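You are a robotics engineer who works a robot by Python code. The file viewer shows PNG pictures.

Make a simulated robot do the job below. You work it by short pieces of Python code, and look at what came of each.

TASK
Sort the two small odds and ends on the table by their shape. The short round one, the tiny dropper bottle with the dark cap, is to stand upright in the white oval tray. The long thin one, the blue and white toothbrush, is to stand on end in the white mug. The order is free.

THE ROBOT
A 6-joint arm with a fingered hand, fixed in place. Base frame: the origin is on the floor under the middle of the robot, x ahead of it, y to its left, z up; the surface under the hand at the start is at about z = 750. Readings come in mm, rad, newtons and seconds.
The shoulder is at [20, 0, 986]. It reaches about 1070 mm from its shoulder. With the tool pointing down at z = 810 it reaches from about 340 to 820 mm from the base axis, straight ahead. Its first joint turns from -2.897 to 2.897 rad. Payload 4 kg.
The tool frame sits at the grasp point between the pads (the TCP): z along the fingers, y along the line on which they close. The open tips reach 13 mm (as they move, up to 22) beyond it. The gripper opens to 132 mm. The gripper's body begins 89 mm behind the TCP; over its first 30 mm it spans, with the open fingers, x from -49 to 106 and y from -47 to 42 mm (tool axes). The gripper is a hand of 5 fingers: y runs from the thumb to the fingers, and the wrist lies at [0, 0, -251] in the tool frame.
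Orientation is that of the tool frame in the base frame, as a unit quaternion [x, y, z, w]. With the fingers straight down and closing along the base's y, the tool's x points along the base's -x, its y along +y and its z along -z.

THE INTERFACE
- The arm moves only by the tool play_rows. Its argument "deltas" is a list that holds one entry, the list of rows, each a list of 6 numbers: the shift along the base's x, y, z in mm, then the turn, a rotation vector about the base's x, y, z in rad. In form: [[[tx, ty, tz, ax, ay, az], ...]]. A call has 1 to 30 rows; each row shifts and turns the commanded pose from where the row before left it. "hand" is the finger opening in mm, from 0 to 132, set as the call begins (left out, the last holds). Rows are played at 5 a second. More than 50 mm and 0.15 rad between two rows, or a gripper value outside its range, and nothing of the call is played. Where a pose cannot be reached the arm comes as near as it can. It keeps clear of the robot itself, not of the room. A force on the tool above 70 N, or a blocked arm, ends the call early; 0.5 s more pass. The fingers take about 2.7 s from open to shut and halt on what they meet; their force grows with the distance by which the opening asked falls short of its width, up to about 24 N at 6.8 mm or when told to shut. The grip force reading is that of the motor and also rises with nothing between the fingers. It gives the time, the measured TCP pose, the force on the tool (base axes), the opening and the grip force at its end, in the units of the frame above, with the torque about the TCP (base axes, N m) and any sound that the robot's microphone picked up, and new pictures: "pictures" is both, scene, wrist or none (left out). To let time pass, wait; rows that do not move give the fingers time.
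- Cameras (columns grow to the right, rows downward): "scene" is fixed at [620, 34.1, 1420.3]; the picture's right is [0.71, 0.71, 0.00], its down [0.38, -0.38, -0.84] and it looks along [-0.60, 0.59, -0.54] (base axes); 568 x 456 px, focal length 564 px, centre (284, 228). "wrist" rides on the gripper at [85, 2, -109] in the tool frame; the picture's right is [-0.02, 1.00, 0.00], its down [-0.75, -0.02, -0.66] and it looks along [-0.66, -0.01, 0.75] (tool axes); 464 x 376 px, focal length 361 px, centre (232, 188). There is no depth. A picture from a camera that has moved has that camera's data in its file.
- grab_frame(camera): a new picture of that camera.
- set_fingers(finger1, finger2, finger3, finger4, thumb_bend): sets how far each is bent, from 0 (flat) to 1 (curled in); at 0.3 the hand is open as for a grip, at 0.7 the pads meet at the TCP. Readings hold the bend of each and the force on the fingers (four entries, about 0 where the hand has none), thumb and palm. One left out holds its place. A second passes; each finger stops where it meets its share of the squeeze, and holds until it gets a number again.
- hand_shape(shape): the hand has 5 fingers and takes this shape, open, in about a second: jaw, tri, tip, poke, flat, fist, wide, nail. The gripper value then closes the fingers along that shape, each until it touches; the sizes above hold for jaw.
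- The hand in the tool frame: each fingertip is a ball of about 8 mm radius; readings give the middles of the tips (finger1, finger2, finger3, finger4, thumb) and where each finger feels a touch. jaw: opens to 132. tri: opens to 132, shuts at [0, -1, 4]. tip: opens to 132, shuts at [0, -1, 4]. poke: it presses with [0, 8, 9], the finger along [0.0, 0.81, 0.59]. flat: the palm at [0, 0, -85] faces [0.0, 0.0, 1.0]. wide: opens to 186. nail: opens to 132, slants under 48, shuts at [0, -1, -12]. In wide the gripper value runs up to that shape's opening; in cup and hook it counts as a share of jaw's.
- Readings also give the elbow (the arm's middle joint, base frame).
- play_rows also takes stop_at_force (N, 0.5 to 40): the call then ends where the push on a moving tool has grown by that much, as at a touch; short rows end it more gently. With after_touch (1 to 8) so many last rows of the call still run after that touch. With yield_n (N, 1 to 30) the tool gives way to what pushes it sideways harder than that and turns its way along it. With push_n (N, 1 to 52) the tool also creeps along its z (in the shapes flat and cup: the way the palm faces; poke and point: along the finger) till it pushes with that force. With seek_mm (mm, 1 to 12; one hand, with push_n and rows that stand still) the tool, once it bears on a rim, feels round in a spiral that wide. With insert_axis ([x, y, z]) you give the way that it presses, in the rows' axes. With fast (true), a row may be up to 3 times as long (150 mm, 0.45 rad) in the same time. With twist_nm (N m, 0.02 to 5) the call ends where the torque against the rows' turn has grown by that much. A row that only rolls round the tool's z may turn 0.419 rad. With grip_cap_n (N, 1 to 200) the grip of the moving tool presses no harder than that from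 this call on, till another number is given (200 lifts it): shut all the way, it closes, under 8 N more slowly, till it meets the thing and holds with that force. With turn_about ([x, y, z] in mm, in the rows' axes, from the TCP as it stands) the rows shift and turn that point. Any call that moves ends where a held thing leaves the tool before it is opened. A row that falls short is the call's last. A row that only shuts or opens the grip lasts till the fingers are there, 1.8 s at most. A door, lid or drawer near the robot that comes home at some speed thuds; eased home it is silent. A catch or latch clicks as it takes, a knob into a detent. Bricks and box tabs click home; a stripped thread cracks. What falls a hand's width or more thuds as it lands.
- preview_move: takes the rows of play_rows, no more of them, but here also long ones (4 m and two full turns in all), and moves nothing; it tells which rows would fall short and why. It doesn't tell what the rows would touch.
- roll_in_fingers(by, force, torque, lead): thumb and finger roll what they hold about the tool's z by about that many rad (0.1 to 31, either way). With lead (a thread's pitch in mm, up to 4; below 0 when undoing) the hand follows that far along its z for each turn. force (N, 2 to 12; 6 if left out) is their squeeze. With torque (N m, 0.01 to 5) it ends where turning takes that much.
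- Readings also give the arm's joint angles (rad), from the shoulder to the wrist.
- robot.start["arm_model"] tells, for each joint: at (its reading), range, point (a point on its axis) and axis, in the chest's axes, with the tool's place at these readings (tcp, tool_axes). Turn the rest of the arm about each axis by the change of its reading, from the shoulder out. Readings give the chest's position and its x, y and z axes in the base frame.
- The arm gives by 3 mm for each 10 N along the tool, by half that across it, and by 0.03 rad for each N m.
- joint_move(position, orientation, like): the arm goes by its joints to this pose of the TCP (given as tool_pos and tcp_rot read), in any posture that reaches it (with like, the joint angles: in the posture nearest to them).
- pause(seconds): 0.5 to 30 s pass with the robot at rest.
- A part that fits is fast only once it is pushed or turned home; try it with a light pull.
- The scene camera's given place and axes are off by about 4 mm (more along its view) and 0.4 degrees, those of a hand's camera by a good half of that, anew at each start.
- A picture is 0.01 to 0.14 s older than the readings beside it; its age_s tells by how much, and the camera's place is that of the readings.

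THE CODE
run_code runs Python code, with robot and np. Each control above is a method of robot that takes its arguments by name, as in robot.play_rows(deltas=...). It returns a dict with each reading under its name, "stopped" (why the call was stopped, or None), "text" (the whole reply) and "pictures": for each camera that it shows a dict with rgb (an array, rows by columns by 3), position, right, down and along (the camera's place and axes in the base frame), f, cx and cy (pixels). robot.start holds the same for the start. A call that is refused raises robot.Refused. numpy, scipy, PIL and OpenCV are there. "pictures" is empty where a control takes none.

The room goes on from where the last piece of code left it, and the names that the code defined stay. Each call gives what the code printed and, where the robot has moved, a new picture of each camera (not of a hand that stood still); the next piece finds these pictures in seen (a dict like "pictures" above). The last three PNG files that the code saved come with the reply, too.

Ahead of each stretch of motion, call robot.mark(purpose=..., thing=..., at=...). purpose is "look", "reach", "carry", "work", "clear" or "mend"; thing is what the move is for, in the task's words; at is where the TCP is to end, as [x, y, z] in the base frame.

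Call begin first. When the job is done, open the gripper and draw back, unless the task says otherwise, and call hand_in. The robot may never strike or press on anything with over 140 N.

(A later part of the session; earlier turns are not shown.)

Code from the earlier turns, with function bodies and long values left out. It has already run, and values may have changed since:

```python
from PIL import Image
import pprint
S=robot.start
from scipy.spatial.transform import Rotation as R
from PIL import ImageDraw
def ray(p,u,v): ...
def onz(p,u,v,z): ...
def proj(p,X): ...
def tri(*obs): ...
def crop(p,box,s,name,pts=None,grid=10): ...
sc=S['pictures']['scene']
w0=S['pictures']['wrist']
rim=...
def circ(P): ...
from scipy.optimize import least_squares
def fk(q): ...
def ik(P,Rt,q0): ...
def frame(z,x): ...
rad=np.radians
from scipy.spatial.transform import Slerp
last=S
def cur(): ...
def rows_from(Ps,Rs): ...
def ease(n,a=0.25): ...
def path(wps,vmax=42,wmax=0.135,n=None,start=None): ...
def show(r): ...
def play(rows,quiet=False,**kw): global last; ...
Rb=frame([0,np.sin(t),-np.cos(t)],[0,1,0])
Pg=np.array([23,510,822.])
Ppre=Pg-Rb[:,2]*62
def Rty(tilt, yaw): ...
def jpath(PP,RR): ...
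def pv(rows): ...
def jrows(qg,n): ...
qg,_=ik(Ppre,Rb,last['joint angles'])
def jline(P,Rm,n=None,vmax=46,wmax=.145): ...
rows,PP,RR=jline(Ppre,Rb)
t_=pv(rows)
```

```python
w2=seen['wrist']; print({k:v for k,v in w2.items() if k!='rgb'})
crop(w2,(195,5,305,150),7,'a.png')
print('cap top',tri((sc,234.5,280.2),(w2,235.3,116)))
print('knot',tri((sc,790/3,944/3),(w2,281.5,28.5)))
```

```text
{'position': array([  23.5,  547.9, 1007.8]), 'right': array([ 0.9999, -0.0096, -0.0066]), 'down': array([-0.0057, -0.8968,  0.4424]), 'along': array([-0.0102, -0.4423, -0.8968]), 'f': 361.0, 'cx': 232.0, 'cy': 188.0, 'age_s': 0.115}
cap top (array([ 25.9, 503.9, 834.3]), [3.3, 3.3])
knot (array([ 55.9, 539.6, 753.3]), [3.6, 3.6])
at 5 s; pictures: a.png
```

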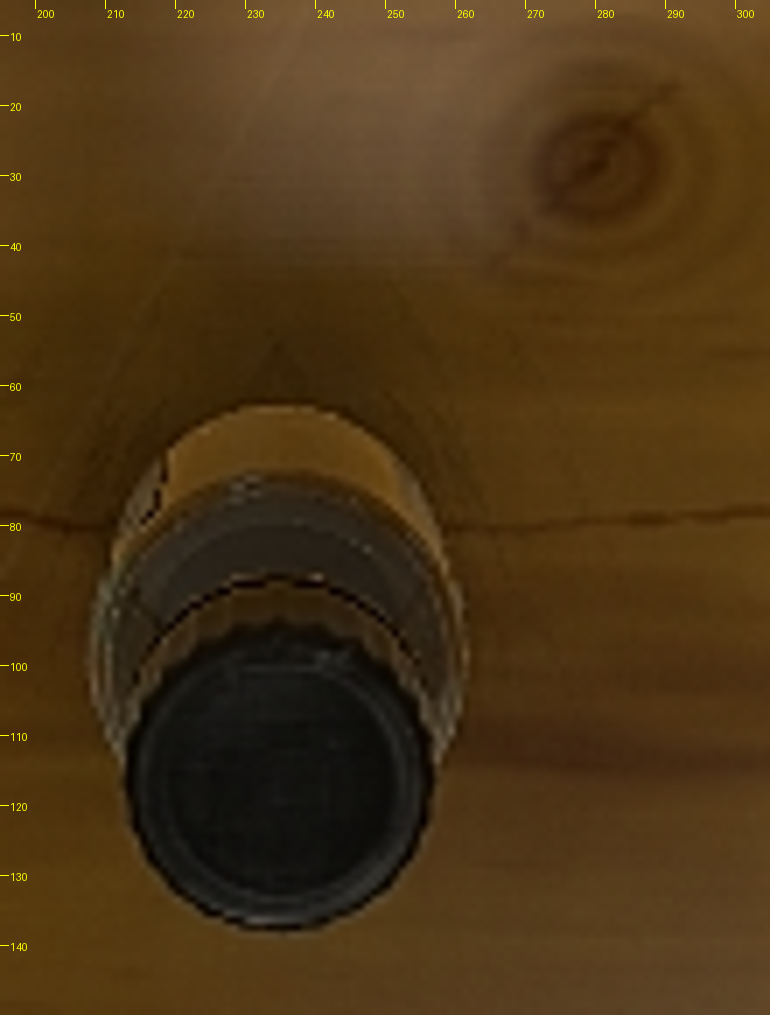

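```python
def tipsw(r):
    P=np.array(r['tool_pos']);Rm=R.from_quat(r['tcp_rot']).as_matrix(); return [P+Rm@np.array(t) for t in r['fingertips']]
def balls(p,box,s,name,pts,rr=8):
    crop(p,box,s,name); im=Image.open(name); d=ImageDraw.Draw(im)
    for X in pts:
        # true outline of a sphere
        o=np.array(p['position']); v=X-o; L=np.linalg.norm(v); v/=L; a=np.cross(v,[0.3,0.2,1]);a/=np.linalg.norm(a);b=np.cross(v,a)
        Q=[(proj(p,X+rr*(np.cos(t)*a+np.sin(t)*b))-box[:2])*s for t in np.linspace(0,2*np.pi,25)]
        d.line([tuple(q) for q in Q],fill=(255,0,0))
    im.save(name)
r2=robot.grab_frame(camera='wrist'); print([k for k in r2])
balls(w2,(80,40,420,280),4,'a.png',tipsw(last))
balls(sc,(190,40,330,130),9,'b.png',tipsw(S))
balls(seen['scene'],(190,220,290,330),9,'c.png',tipsw(last))
for z in (826,830,834): print(onz(w2,235,117.3,z))
print(onz(w2,280.3,28.8,751),onz(sc,790/3,944/3,751))
```

```text
['stopped', 'text', 'taken', 'pictures']
[ 23.35687643 498.59180828 826.        ]
[ 23.36002547 499.67669698 830.        ]
[ 23.3631745  500.76158569 834.        ]
[ 53.13201307 536.5970902  751.        ] [ 56.1861747  544.16285327 751.        ]
at 5 s; pictures: a.png, b.png, c.png
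```

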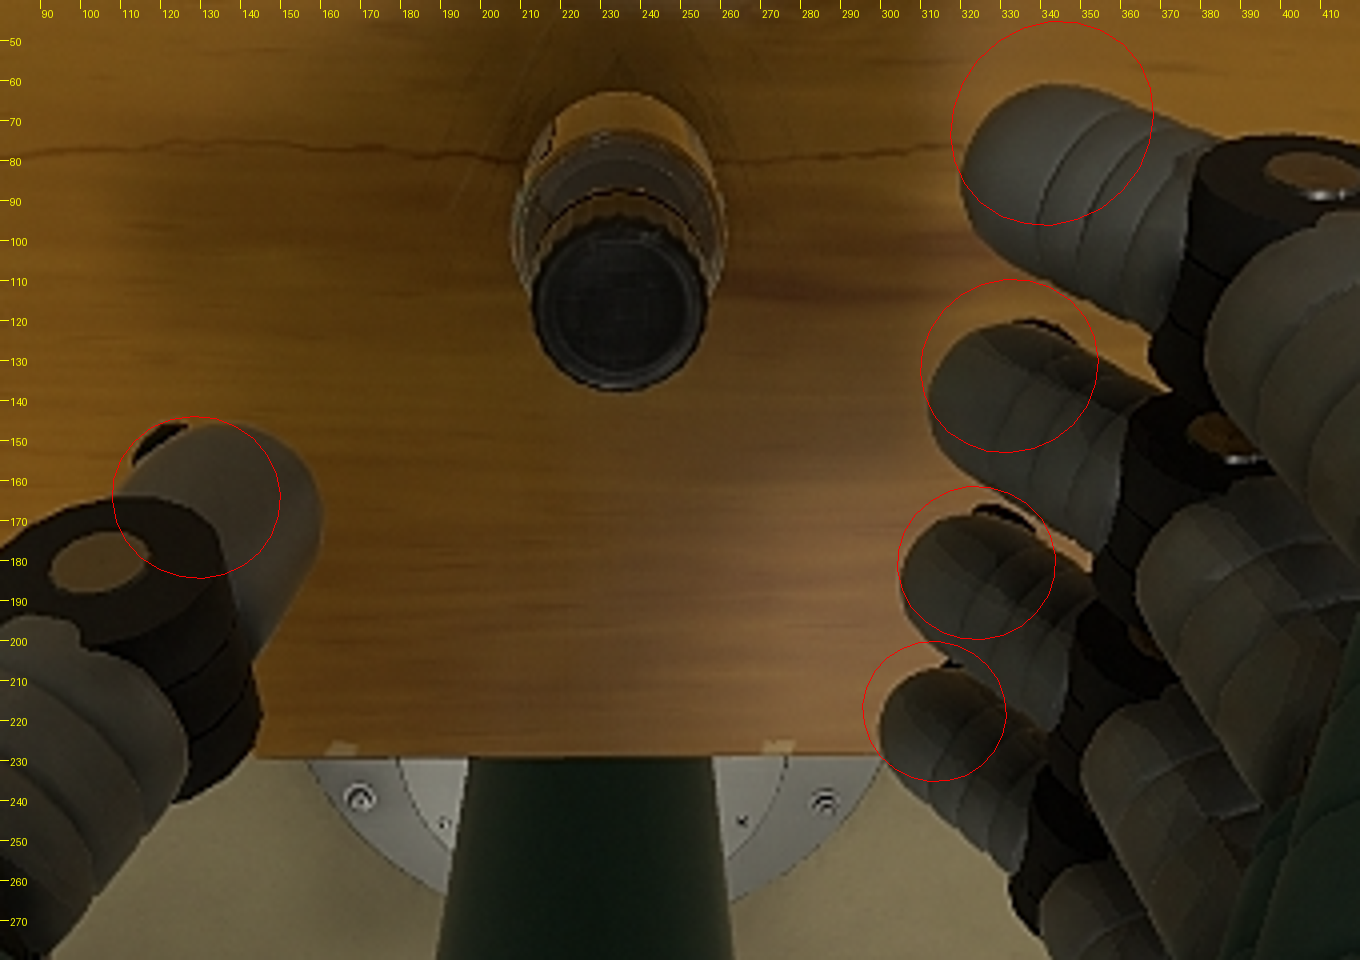

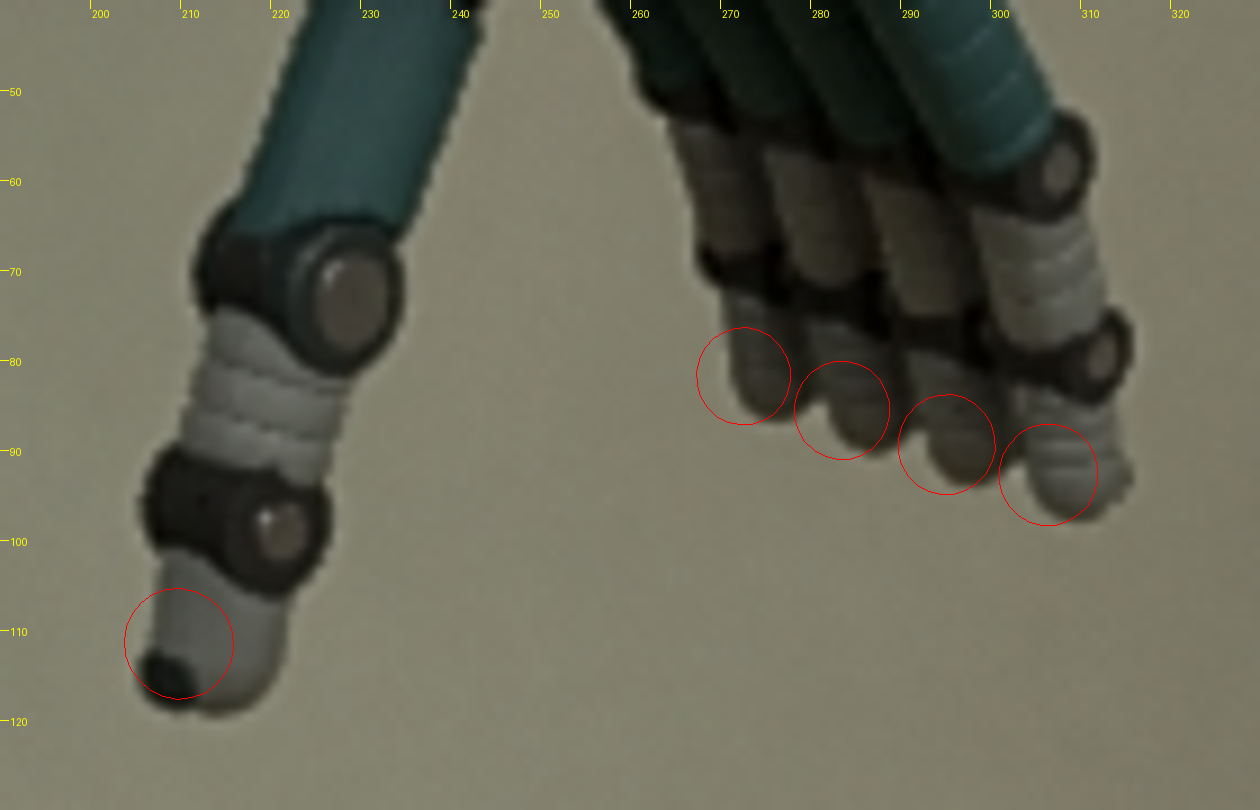

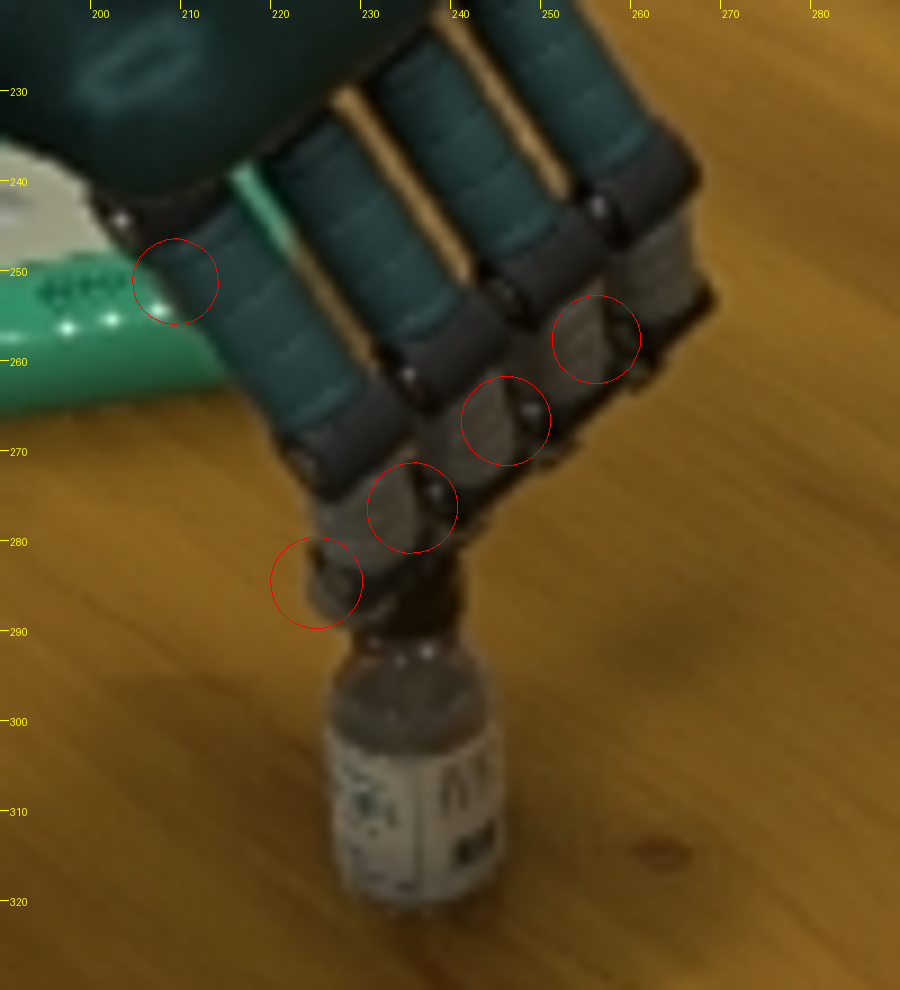

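```python
def adj(p,x):
    B=np.c_[p['right'],p['down'],p['along']]; B2=B@R.from_rotvec(x[3:6]).as_matrix()
    q=dict(p); q['position']=np.array(p['position'])+B@x[:3]; q['right'],q['down'],q['along']=B2.T; return q
T0=tipsw(S);T2=tipsw(last)
known=[('s',sc,T0[i],uv,1.0) for i,uv in enumerate([(276.3,81.5),(287.3,85.2),(298.5,88.8),(310,92.5),(214.3,111.8)])]
known+=[('w',w2,T2[i],uv,4) for i,uv in enumerate([(345,85),(334,143),(325,188),(316,223),(135,171)])]
shared={'knot1':[('s',sc,(1505/3,995/3)),('w',w0,(1126/3,523/3))],
'knot2':[('s',sc,(263.4,314.8)),('w',w2,(280.3,28.8))],
'cap':[('s',sc,(234.5,280.2)),('w',w2,(235,117.3))],
'butt':[('s',sc,(395,310.5)),('w',w0,(343.2,97.7))],
'blue1':[('s',sc,(391.3,317.5)),('w',w0,(327,101.3))],
'blue2':[('s',sc,(375.6,342.3)),('w',w0,(281.7,112))],
'head':[('s',sc,(350.8,382.5)),('w',w0,(223.7,124.5))],
'mug':[('s',sc,(450.4,326.2)),('w',w0,(302.6,199.7))]}
def solve():
    names=list(shared); X0=[tri(*[(p,*uv) for _,p,uv in shared[n]])[0] for n in names]
    def f(x):
        c={'s':x[:6],'w':x[6:12]}; r=[x[:3]/[3,3,5],x[3:6]/.005,x[6:9]/2,x[9:12]/.003]
        for k,p,X,uv,s in known: r.append((proj(adj(p,c[k]),X)-uv)/s)
        for i,n in enumerate(names):
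            X=x[12+3*i:15+3*i]
            for k,p,uv in shared[n]: r.append((proj(adj(p,c[k]),X)-uv)/(.6 if k=='s' else 1.))
            if n.startswith('knot'): r.append([(X[2]-750)/2])
        return np.concatenate(r)
    s=least_squares(f,np.r_[np.zeros(12),np.concatenate(X0)])
    return s.x[:6],s.x[6:12],{n:s.x[12+3*i:15+3*i].round(1) for i,n in enumerate(names)},s.cost
xs,xw,PT,cost=solve(); print(xs.round(4),xw.round(4),cost); pprint.pprint(PT)
SC=adj(sc,xs); print('base',onz(SC,236.4,314.8,PT['knot2'][2]))
for z in (772,776,780):
    P=np.array([onz(SC,u,v,z) for u,v in rim]); print(z,(P.max(0)+P.min(0))/2)
print('floor',onz(SC,351.5,235,754))
```

```text
[-2.5404e+00  1.7660e-01 -1.5032e+00 -8.0000e-04 -3.6000e-03  1.5000e-03] [-1.2097e+00 -2.8105e+00 -1.1715e+00  1.0000e-04  9.0000e-04 -7.0000e-04] 4.791201549923076
{'blue1': array([222. , 685.2, 758.2]),
 'blue2': array([239.4, 618.1, 757.2]),
 'butt': array([215.4, 707. , 757.4]),
 'cap': array([ 22.3, 503. , 830.8]),
 'head': array([262.7, 526.7, 751.6]),
 'knot1': array([372.2, 796.4, 750.7]),
 'knot2': array([ 52.2, 539.6, 749.6]),
 'mug': array([346.2, 649.1, 842.3])}
base [ 18.14447309 505.34586783 749.6       ]
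772 [ -2.19197944 848.2249085  772.        ]
776 [  1.6379043 843.1898863 776.       ]
780 [  5.46778805 838.1548641  780.        ]
floor [  2.39959872 844.26389996 754.        ]
at 5 s; pictures: none, as the robot has not moved
```

```python
Pg=np.array([20.7,502.2,824.5])
rows,PP,RR=path([(Pg,Rb)],vmax=16); print(len(rows),pv(rows))
robot.mark(purpose='reach',thing='tiny dropper bottle',at=Pg.tolist())
play(rows,hand=42,pictures='both')
w3=last['pictures']['wrist']
cp=PT['cap']
crop(adj(w3,xw),(130,60,350,260),5,'a.png',pts=[cp+[11*np.cos(t),11*np.sin(t),-1] for t in np.linspace(0,6.28,20)])
crop(last['pictures']['scene'],(190,240,290,330),9,'b.png')
```

```text
4 every row is in reach
stopped None
clock 6.1
tool_pos [20.3, 500.8, 824.7]
tcp_rot [0.701, 0.701, 0.092, -0.092]
contact_force [0.2, 0.5, 0.0]
width 39.7
gripper_force 0.1
finger forces [0.1, 0.0, 0.0, 0.0, 0.0, 0.1]
fingertips [[35.4, 28.1, 5.2], [11.3, 27.9, 4.9], [-12.2, 27.4, 5.6], [-34.6, 28.2, 5.1], [-0.3, -29.1, 2.1]]
joint angles [-1.571, 0.476, 0.0, 2.215, 0.0, 0.19, 1.569]
+ joints allow a turn about the tool's z of [1.396, -4.538]
at 6 s; pictures: scene, wrist, a.png, b.png
```

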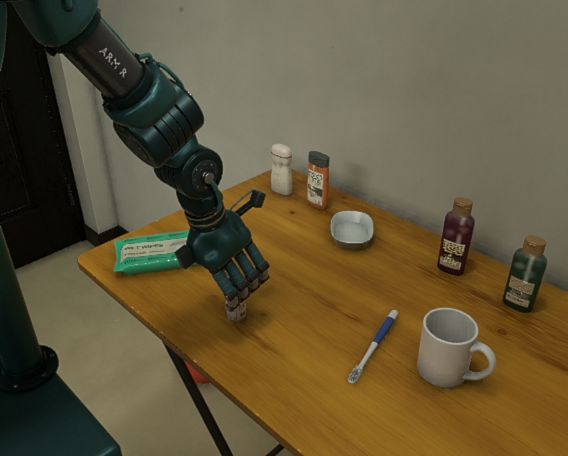

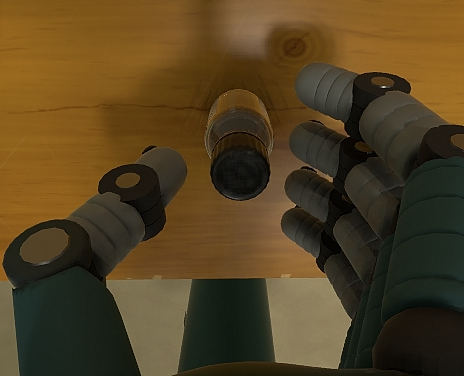

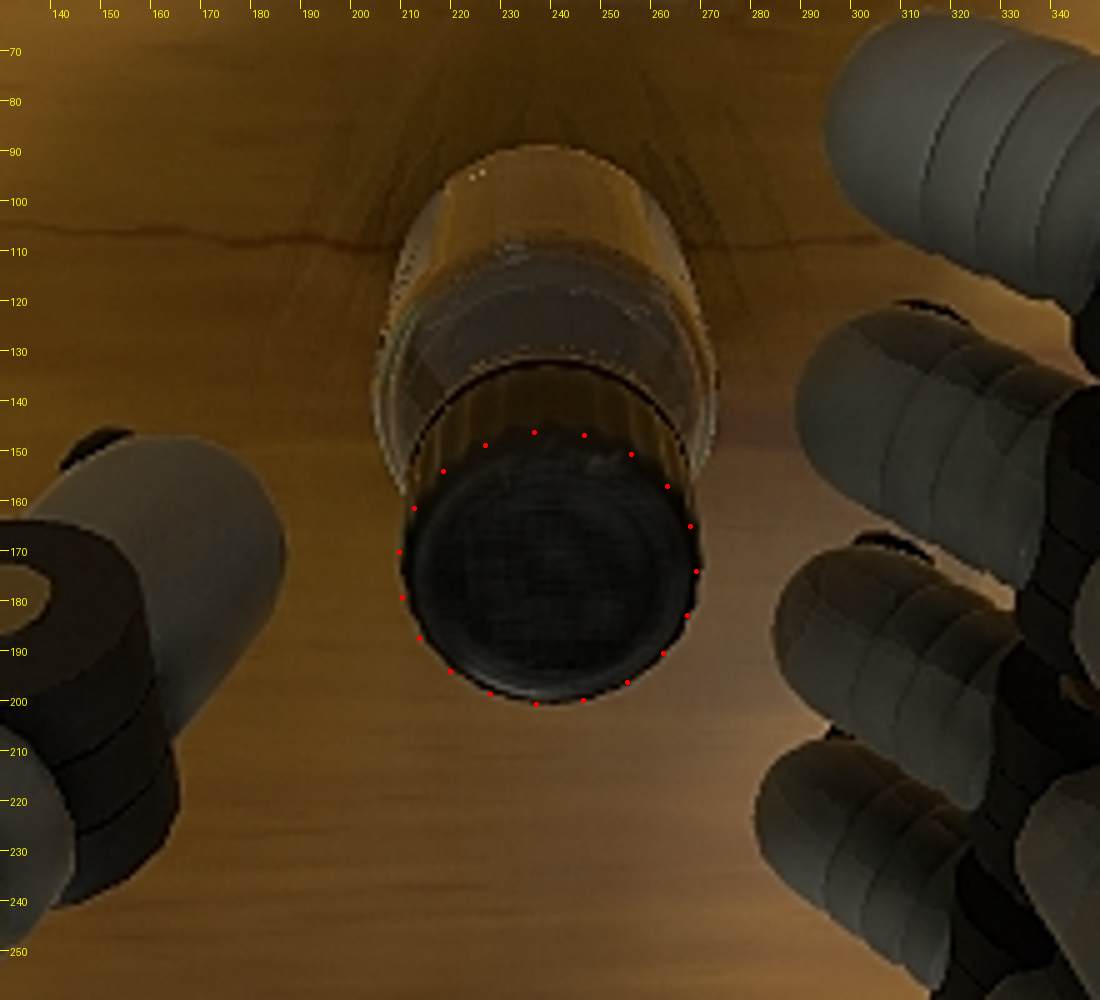

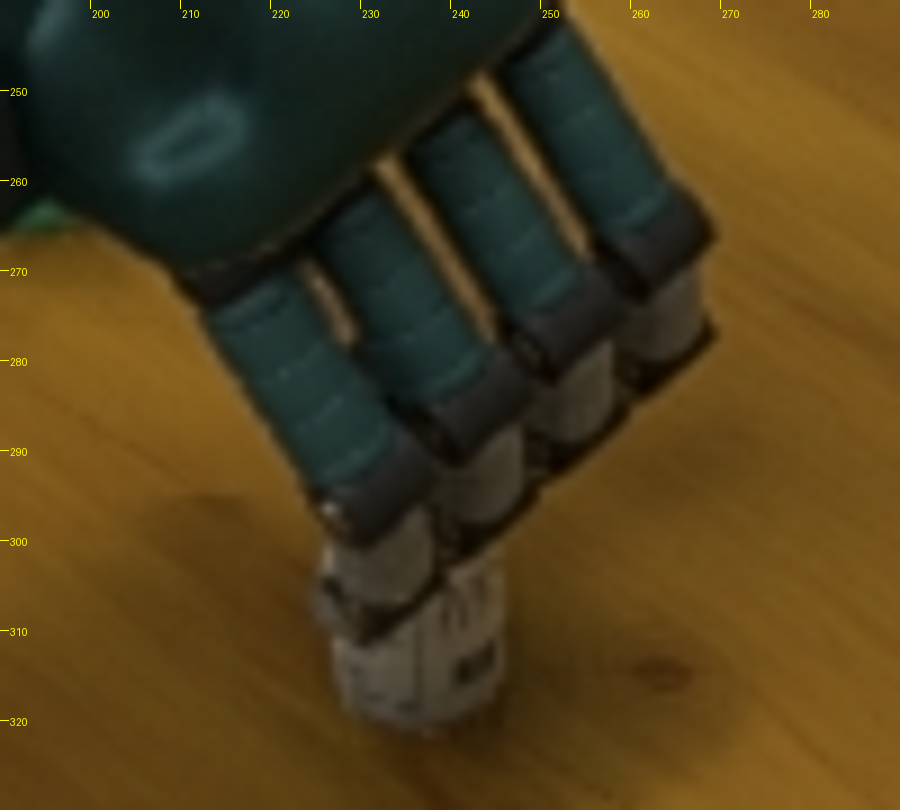

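```python
play([[0,0,0,0,0,0]],hand=0,grip_cap_n=9,pictures='wrist')
print(last['text'])
crop(adj(last['pictures']['wrist'],xw),(130,60,350,260),5,'a.png',pts=[cp+[11*np.cos(t),11*np.sin(t),-1] for t in np.linspace(0,6.28,20)])
```

```text
stopped None
clock 7.7
tool_pos [20.4, 500.9, 825.0]
tcp_rot [0.701, 0.701, 0.092, -0.092]
contact_force [0.0, -0.5, -0.3]
width 12.1
gripper_force 3.2
finger forces [0.1, 0.6, 0.6, 0.0, 1.1, 0.0]
fingertips [[34.9, 7.3, 4.9], [12.3, 16.7, 5.9], [-11.7, 13.2, 6.2], [-35.0, 6.7, 4.4], [0.2, -21.1, 4.3]]
joint angles [-1.571, 0.475, 0.0, 2.215, 0.0, 0.19, 1.569]
+ mean force [0.11, 0.0, 0.04]
+ touch [None, [6.8, 9.8, 4.6], [-6.7, 7.4, 6.5], None, [1.9, -11.5, 4.0]]
+ joints allow a turn about the tool's z of [1.396, -4.538]
clock: 7.7
tool_pos: [20.4, 500.9, 825.0]
tcp_rot: [0.701, 0.701, 0.092, -0.092]
contact_force: [0.0, -0.5, -0.3]
mean force: [0.11, 0.0, 0.04]
wrist_torque: [-0.04, -0.01, 0.01]
width: 12.1
gripper_force: 3.2
shape: jaw
bend: [0.71, 0.65, 0.66, 0.71, 0.64]
finger forces: [0.1, 0.6, 0.6, 0.0, 1.1, 0.0]
fingertips: [[34.9, 7.3, 4.9], [12.3, 16.7, 5.9], [-11.7, 13.2, 6.2], [-35.0, 6.7, 4.4], [0.2, -21.1, 4.3]]
touch: [-, [6.8, 9.8, 4.6], [-6.7, 7.4, 6.5], -, [1.9, -11.5, 4.0]]
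joint angles: [-1.571, 0.475, 0.0, 2.215, 0.0, 0.19, 1.569]
elbow: [21.3, 244.7, 1371.3]
joints allow a turn about the tool's z of: [1.396, -4.538]
chest position: [-0.9, 1.2, 984.7]
chest axes: [[1.0, 0.0, 0.0], [0.0, 1.0, 0.0], [0.0, 0.0, 1.0]]
at 8 s; pictures: scene, wrist, a.png
```

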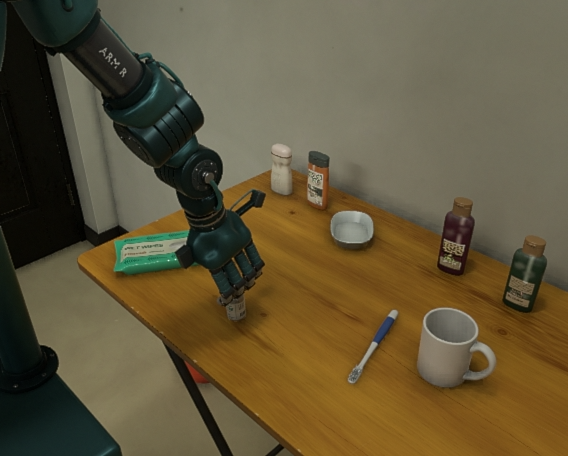

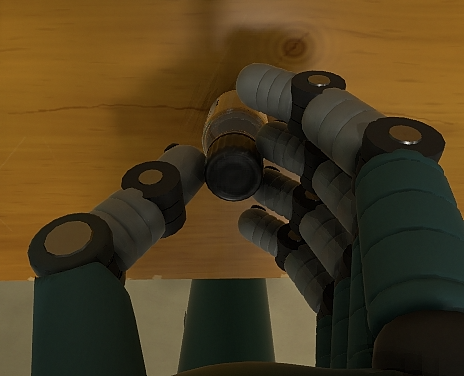

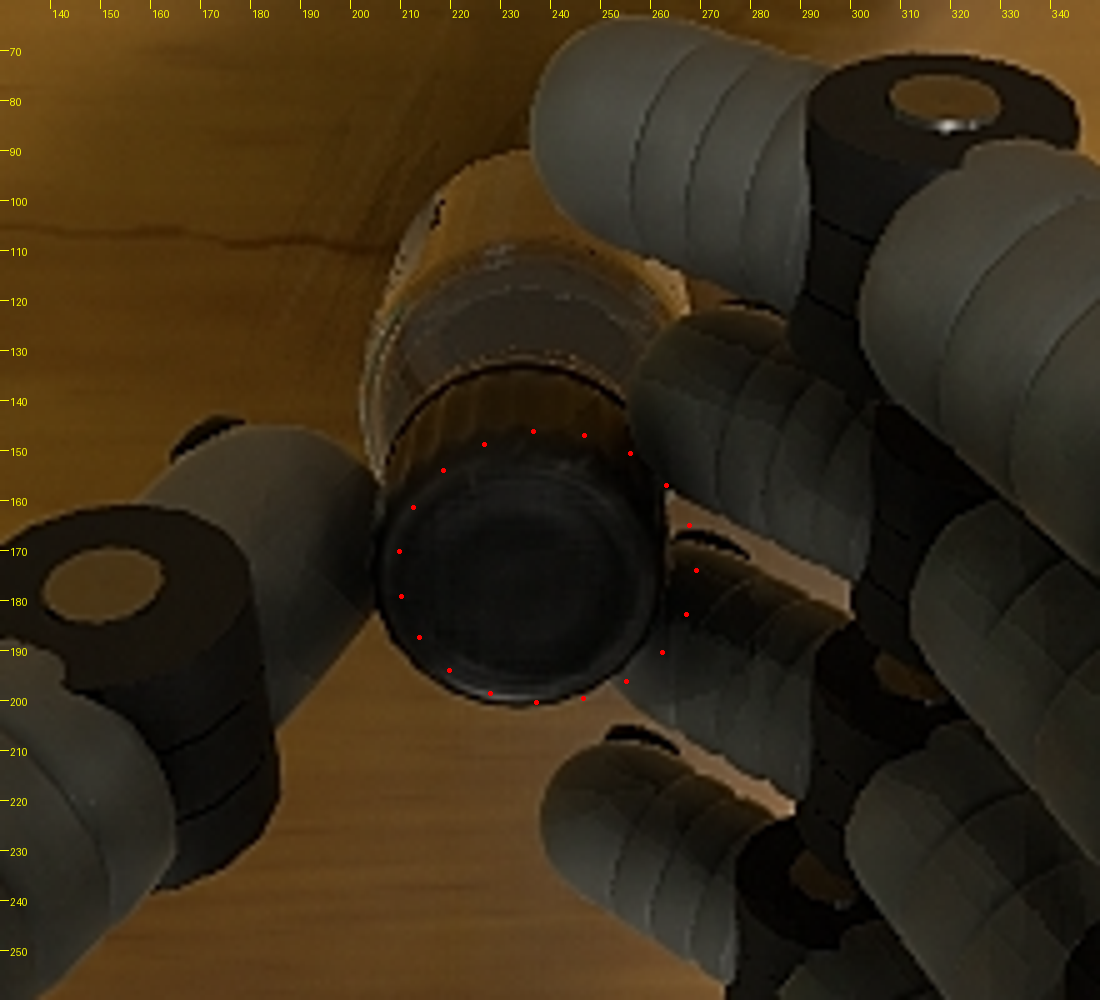

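```python
play([[0,0,0,0,0,0]]*2); print(last.get('touch'))
Pgrip=np.array(last['tool_pos'])
if last['finger forces'][4]>3:
    rows,PP,RR=path([(Pgrip+[0,4,30],Rb),(Pgrip+[-3,60,62],Rb),([3,800,884],Rb),([2,842,868],Rb)],vmax=40); print(len(rows),pv(rows)); print(np.round(PP))
```

```text
stopped None
clock 8.4
tool_pos [20.4, 500.9, 824.8]
tcp_rot [0.701, 0.701, 0.092, -0.092]
contact_force [-0.2, 0.0, 0.2]
width 11.3
gripper_force 8.9
finger forces [0.0, 3.8, 3.8, 0.1, 7.0, 0.1]
fingertips [[34.4, 4.9, 3.7], [12.3, 16.7, 5.9], [-11.7, 13.2, 6.2], [-34.6, 4.8, 4.3], [0.9, -17.9, 3.2]]
joint angles [-1.571, 0.475, 0.0, 2.215, 0.0, 0.19, 1.569]
+ mean force [0.23, 0.18, -0.07]
+ touch [None, [7.8, 11.4, 4.7], [-8.1, 10.0, 5.5], None, [1.4, -9.4, 2.8]]
+ joints allow a turn about the tool's z of [1.396, -4.538]
[None, [7.8, 11.4, 4.7], [-8.1, 10.0, 5.5], None, [1.4, -9.4, 2.8]]
12 would fall short: row 2 (row 2: the arm would meet the robot's body; short by 16.0 mm and 0.0 rad; another posture of the arm reaches the last pose)
[[ 20. 501. 825.]
 [ 20. 502. 837.]
 [ 20. 506. 858.]
 [ 19. 538. 881.]
 [ 16. 577. 887.]
 [ 14. 614. 887.]
 [ 11. 654. 886.]
 [  9. 694. 886.]
 [  6. 734. 886.]
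 [  4. 773. 885.]
 [  3. 809. 883.]
 [  2. 832. 873.]
 [  2. 842. 868.]]
at 8 s; pictures: scene, wrist
```

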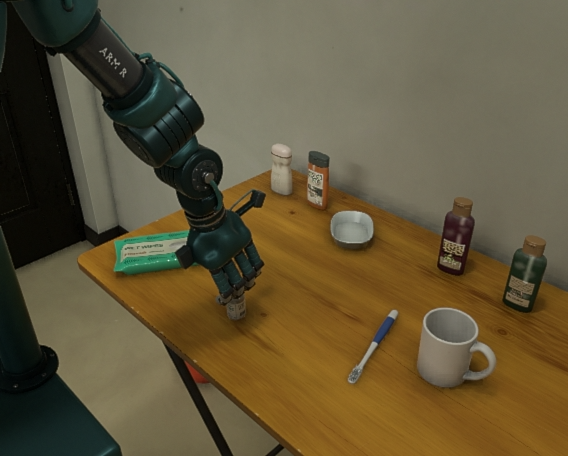

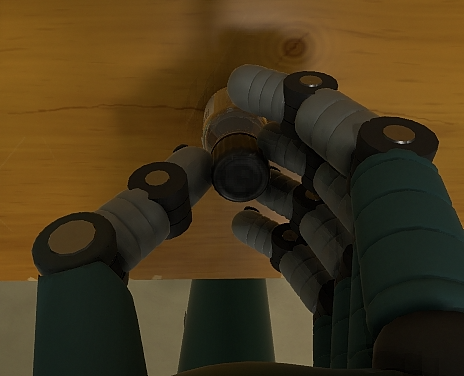

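```python
def freepath(wps,tries=25,jit=2.0,**kw):
    g=np.random.default_rng(0)
    for k in range(tries):
        w=[(np.array(p,float)+(g.normal(0,jit,3) if (k and i<len(wps)-1) else 0),r) for i,(p,r) in enumerate(wps)]
        kk=dict(kw); kk['vmax']=kw.get('vmax',42)*(1-0.02*(k%8))
        rows,PP,RR=path(w,**kk); t_=pv(rows)
        if t_.startswith('every'): print('try',k,len(rows),'rows'); return rows,PP,RR
    raise Exception(t_)
rows,PP,RR=freepath([(Pgrip+[0,4,24],Rb),(Pgrip+[-3,70,56],Rb),([4,780,880],Rb),([2,841,868],Rb)],vmax=36); print(np.round(PP))
robot.mark(purpose='carry',thing='tiny dropper bottle',at=[2,842,828])
play(rows,pictures='both'); print(last.get('touch'))
```

```text
try 3 13 rows
[[ 20. 501. 825.]
 [ 21. 502. 835.]
 [ 21. 509. 852.]
 [ 21. 535. 872.]
 [ 20. 571. 882.]
 [ 19. 604. 881.]
 [ 17. 639. 881.]
 [ 14. 674. 881.]
 [ 11. 710. 880.]
 [  8. 746. 879.]
 [  6. 781. 878.]
 [  4. 812. 874.]
 [  3. 832. 870.]
 [  2. 841. 868.]]
stopped None
clock 11.4
tool_pos [3.4, 843.0, 868.1]
tcp_rot [0.702, 0.701, 0.092, -0.091]
contact_force [0.6, 0.9, -0.4]
width 11.2
gripper_force 9.1
finger forces [0.0, 4.0, 3.8, 0.0, 6.7, 0.0]
fingertips [[34.4, 4.9, 3.7], [11.5, 16.0, 4.9], [-11.6, 12.8, 5.0], [-34.6, 4.8, 4.3], [0.9, -17.9, 3.2]]
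joint angles [-1.593, 1.094, 0.0, 0.721, 0.012, 1.068, 1.581]
+ touch [None, [7.9, 10.9, 4.8], [-7.5, 8.2, 6.3], None, [0.6, -11.7, 3.4]]
+ joints allow a turn about the tool's z of [1.396, -4.538]
[None, [7.9, 10.9, 4.8], [-7.5, 8.2, 6.3], None, [0.6, -11.7, 3.4]]
at 11 s; pictures: scene, wrist
```

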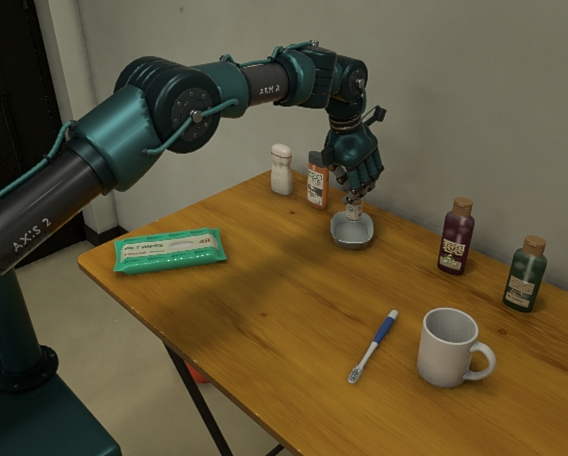

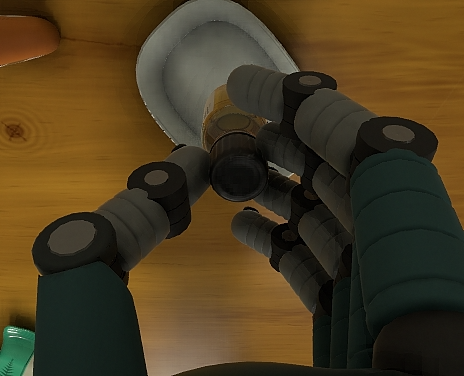

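```python
w4=adj(seen['wrist'],xw); s4=adj(seen['scene'],xs)
rimP=[onz(SC,u,v,776) for u,v in rim]
crop(w4,(120,0,340,220),5,'a.png',pts=rimP+[np.array([2,843,753.])])
Pn=np.array(last['tool_pos']); off=Pn-Pgrip
crop(s4,(320,170,390,260),11,'b.png',pts=[np.array([22.3,503,z])+off for z in (750,770,790,810,830)])
```

```text
at 11 s; pictures: a.png, b.png
```

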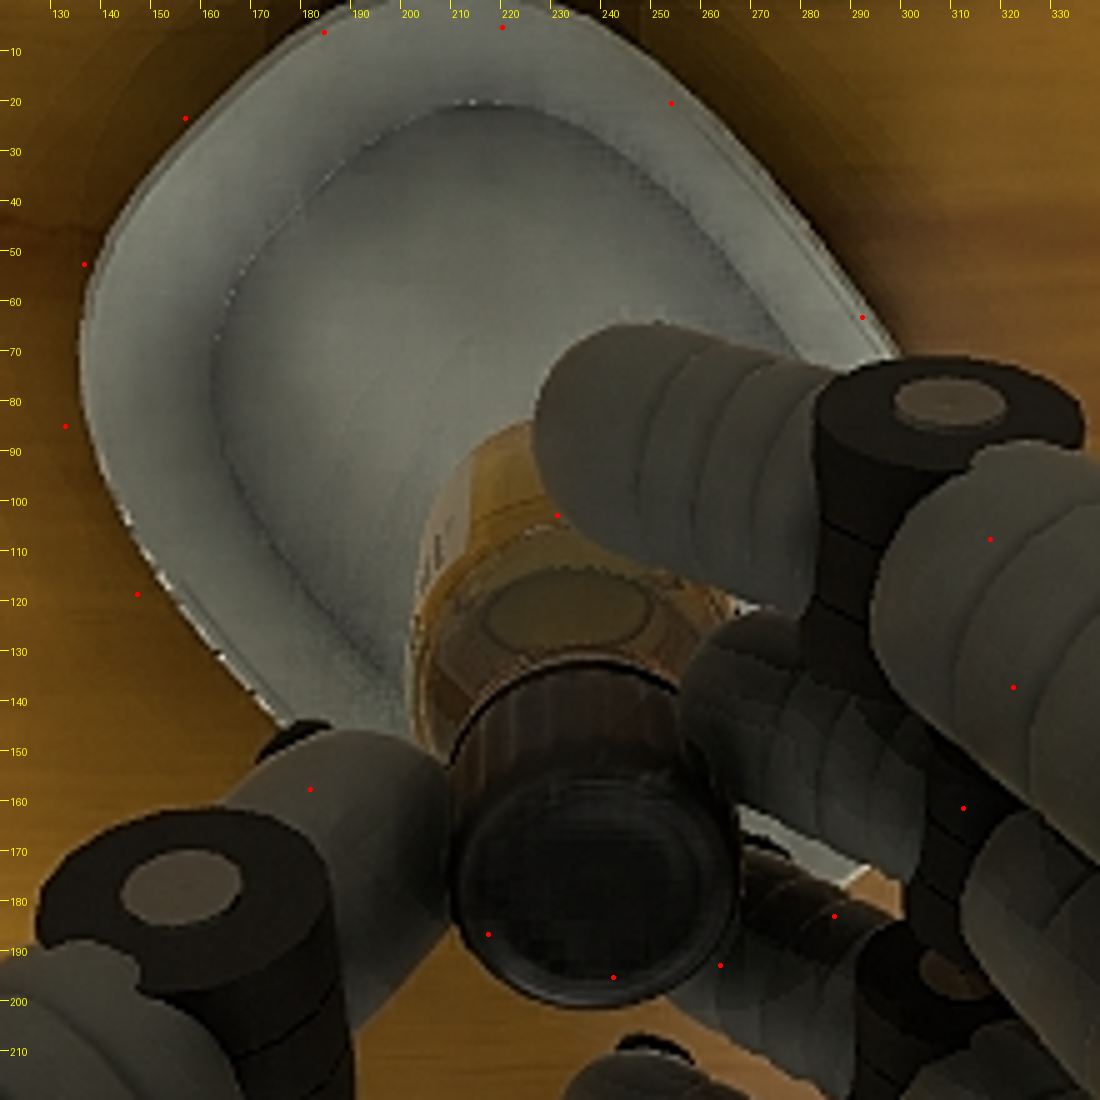

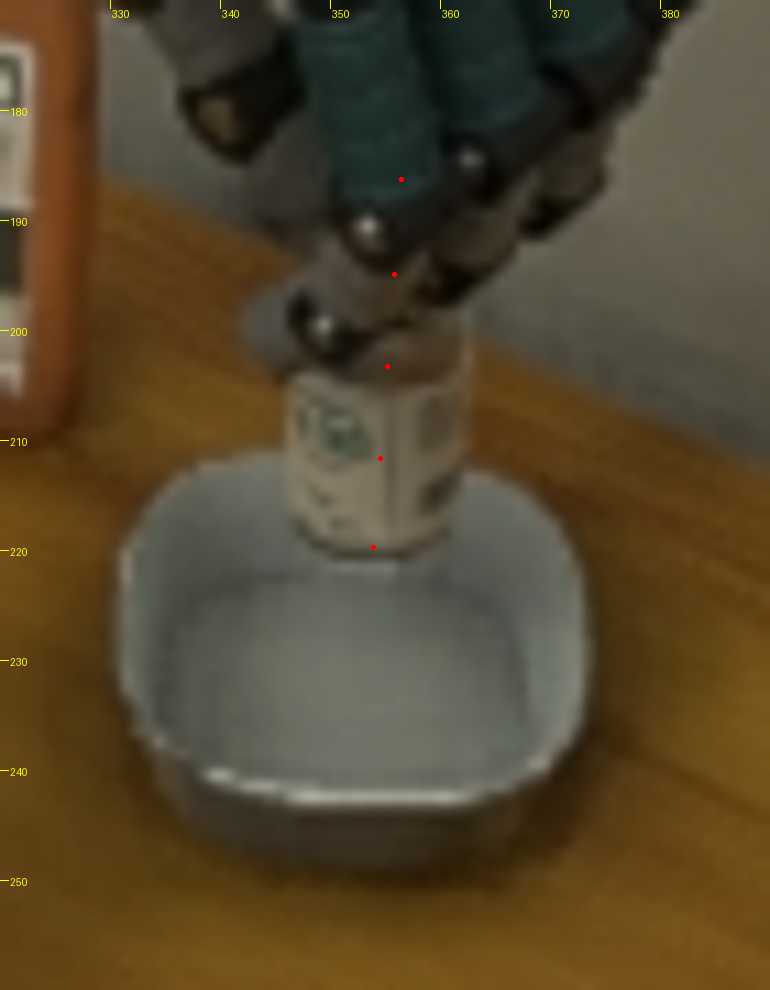

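```python
Rb2=R.from_rotvec([-rad(2.5),-rad(1.8),0]).as_matrix()@Rb
Pn,Rn=cur()
Ps=[Pn+(np.array([3,845,838.])-Pn)*s for s in np.linspace(0,1,7)]+[np.array([3,845,z]) for z in (835,832.5,830,828,826,824,822)]
sl=Slerp([0,1],R.from_matrix([Rn,Rb2])); Rs=[sl(s).as_matrix() for s in np.linspace(0,1,7)]+[Rb2]*7
rows=rows_from(Ps,Rs); t_=pv(rows); print(t_)
if t_.startswith('every'):
    robot.mark(purpose='carry',thing='tiny dropper bottle',at=[3,845,827])
    play(rows,stop_at_force=2.0,pictures='both'); print(last.get('touch'))
    crop(adj(last['pictures']['scene'],xs),(320,170,390,260),11,'b.png')
```

```text
every row is in reach
stopped stopped in row 12: the force on the tool changed by as much as was asked; the commanded pose now lies on the row's line, as far along as the tool got
clock 14.3
tool_pos [1.8, 844.4, 828.0]
tcp_rot [0.701, 0.705, 0.088, -0.068]
contact_force [0.0, -0.1, 0.8]
width 11.3
gripper_force 8.7
finger forces [0.0, 4.1, 4.0, 0.0, 7.2, 0.1]
fingertips [[34.4, 4.9, 3.7], [11.5, 16.0, 4.9], [-11.6, 12.8, 5.0], [-34.6, 4.8, 4.3], [0.9, -17.9, 3.2]]
joint angles [-1.611, 1.169, 0.0, 0.66, 0.08, 1.093, 1.532]
+ touch [None, [7.5, 11.8, 3.9], [-8.3, 8.1, 5.6], None, [0.6, -11.3, 3.4]]
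+ joints allow a turn about the tool's z of [1.396, -4.538]
+ stopped in row 12 the force on the tool changed by as much as was asked; the commanded pose now lies on the row's line, as far along as the tool got
[None, [7.5, 11.8, 3.9], [-8.3, 8.1, 5.6], None, [0.6, -11.3, 3.4]]
at 14 s; pictures: scene, wrist, b.png
```

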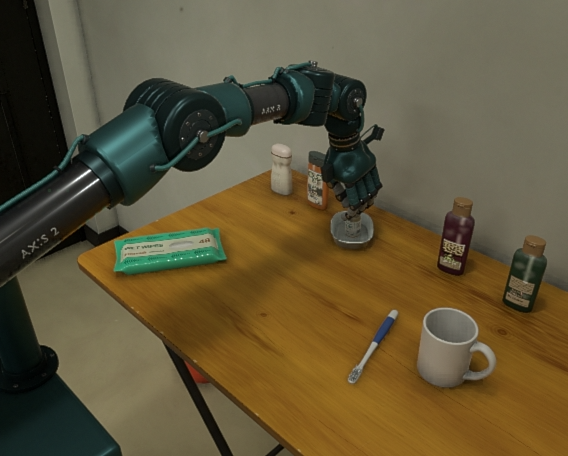

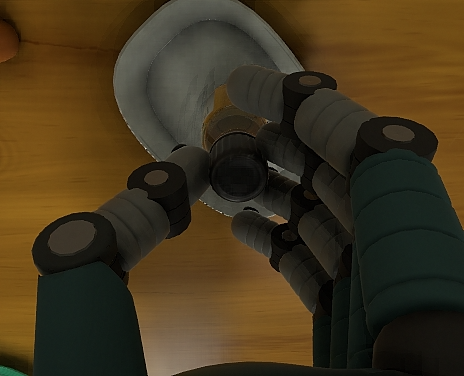

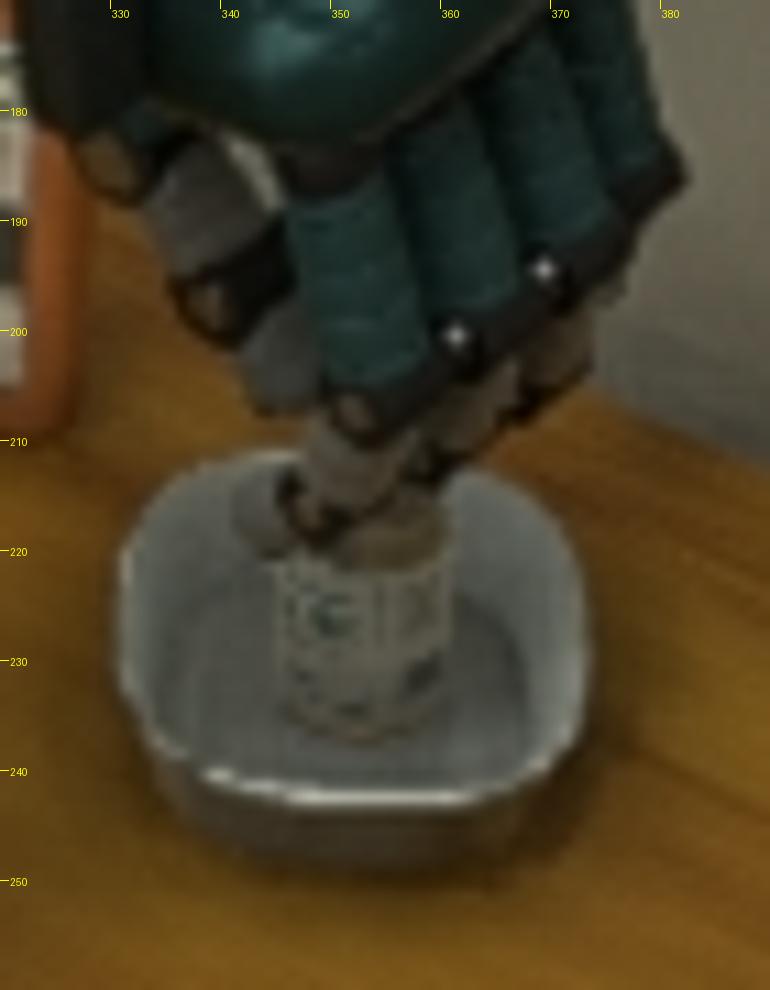

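```python
butt=PT['butt'].copy(); head=PT['head'].copy()
d=butt-head; d[2]=0; Lb=np.linalg.norm(d); d/=Lb
Rg=frame([0,0,-1],d); G=butt-d*110; print(Lb,d,G)
Pn,Rn=cur(); Pup=Pn+[0,-10,46]
rows,PP,RR=freepath([(Pup,Rn)],vmax=22)
robot.mark(purpose='clear',thing='tiny dropper bottle',at=Pup.tolist())
play([[0]*6]+rows,hand=44,pictures='scene')
crop(adj(last['pictures']['scene'],xs),(320,170,390,260),11,'b.png')
Pab=np.array([G[0],G[1],822.])
Pn,Rn=cur()
Rm_=Slerp([0,1],R.from_matrix([Rn,Rg]))(.65).as_matrix()
rows,PP,RR=freepath([(np.array([170,672,872.]),Rm_),(Pab,Rg)],vmax=42); print(np.round(PP))
robot.mark(purpose='reach',thing='blue and white toothbrush',at=[G[0],G[1],763])
play(rows,hand=30,pictures='both')
```

```text
186.4011266060374 [-0.25375383  0.96726883  0.        ] [243.31292142 600.60042849 757.4       ]
try 0 3 rows
stopped None
clock 16.8
tool_pos [2.8, 834.4, 871.8]
tcp_rot [0.701, 0.705, 0.088, -0.068]
contact_force [0.0, 0.5, 0.2]
width 42.8
gripper_force 0.0
finger forces [0.0, 0.0, 0.0, 0.1, 0.0, 0.1]
fingertips [[34.9, 29.4, 5.0], [12.3, 30.1, 6.0], [-12.7, 29.7, 6.0], [-35.9, 28.8, 5.3], [0.1, -32.0, 2.8]]
joint angles [-1.611, 1.098, 0.0, 0.696, 0.086, 1.127, 1.525]
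+ joints allow a turn about the tool's z of [1.396, -4.538]
try 0 10 rows
[[  3. 834. 872.]
 [ 13. 824. 872.]
 [ 37. 802. 872.]
 [ 68. 771. 872.]
 [ 99. 741. 872.]
 [129. 712. 872.]
 [159. 683. 872.]
 [188. 655. 868.]
 [215. 628. 849.]
 [235. 609. 830.]
 [243. 601. 822.]]
stopped None
clock 19.2
tool_pos [241.8, 602.0, 821.5]
tcp_rot [0.612, 0.791, 0.0, 0.001]
contact_force [-0.2, 0.0, 0.7]
width 29.8
gripper_force 0.0
finger forces [0.1, 0.1, 0.0, 0.1, 0.0, 0.1]
fingertips [[35.4, 22.1, 5.2], [11.8, 23.3, 4.8], [-12.3, 23.1, 4.6], [-35.4, 23.3, 4.6], [0.2, -23.8, 3.1]]
joint angles [-1.22, 0.78, 0.0, 1.517, 0.003, 0.845, 0.963]
+ joints allow a turn about the tool's z of [1.92, -3.84]
at 19 s; pictures: scene, wrist, b.png
```

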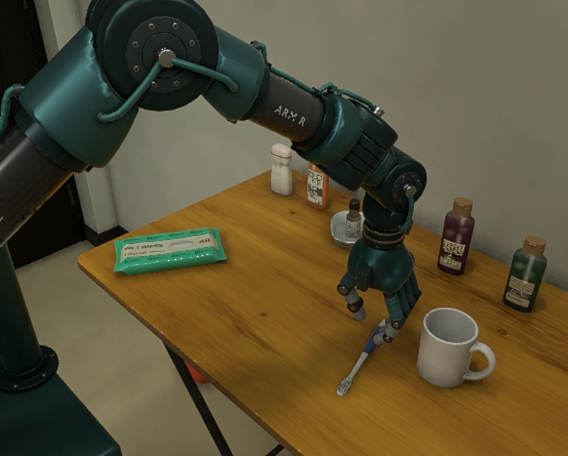

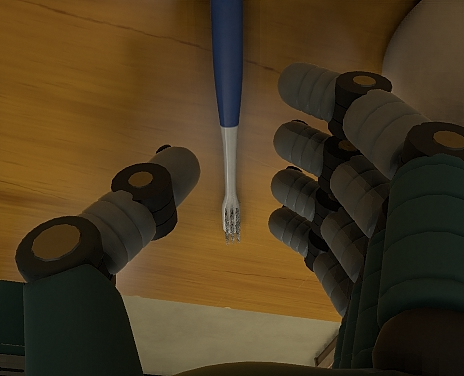

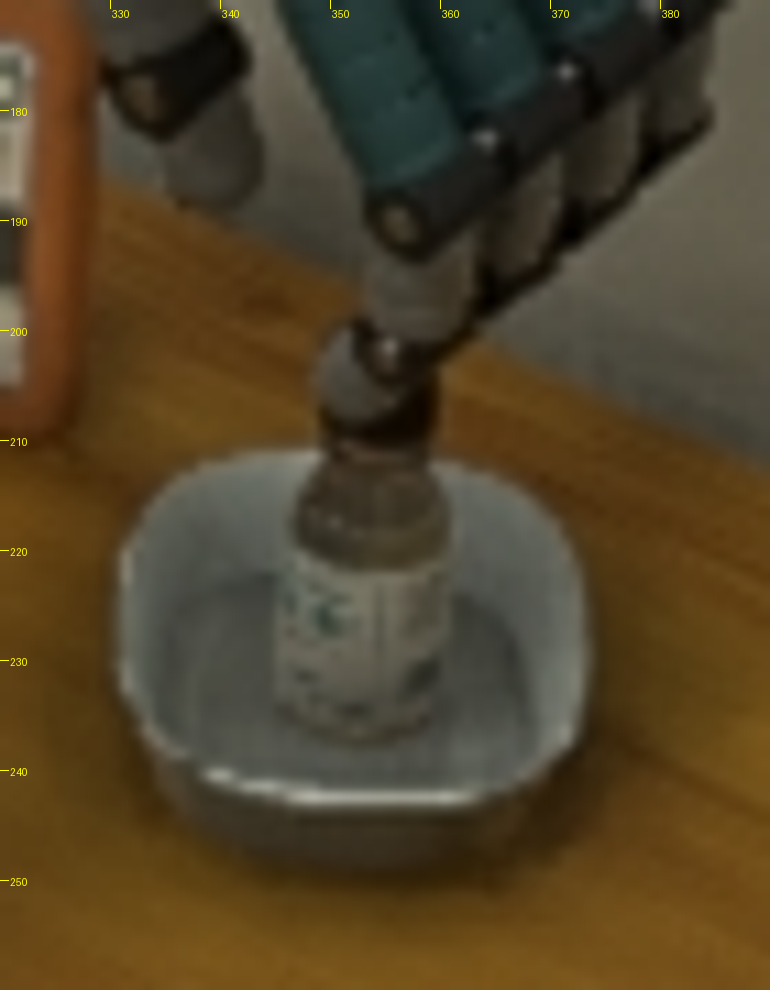

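```python
w5=adj(seen['wrist'],xw); s5=adj(seen['scene'],xs)
w5b=robot.grab_frame(camera='wrist')['pictures']['wrist']
print(np.abs(w5b['rgb'].astype(int)-w5['rgb']).mean())
crop(w5,(170,0,290,250),6,'a.png')
crop(s5,(325,295,425,405),9,'b.png')
crop(adj(w5b,xw),(170,0,290,250),6,'c.png')
```

```text
3.082802182685253
at 19 s; pictures: a.png, b.png, c.png
```

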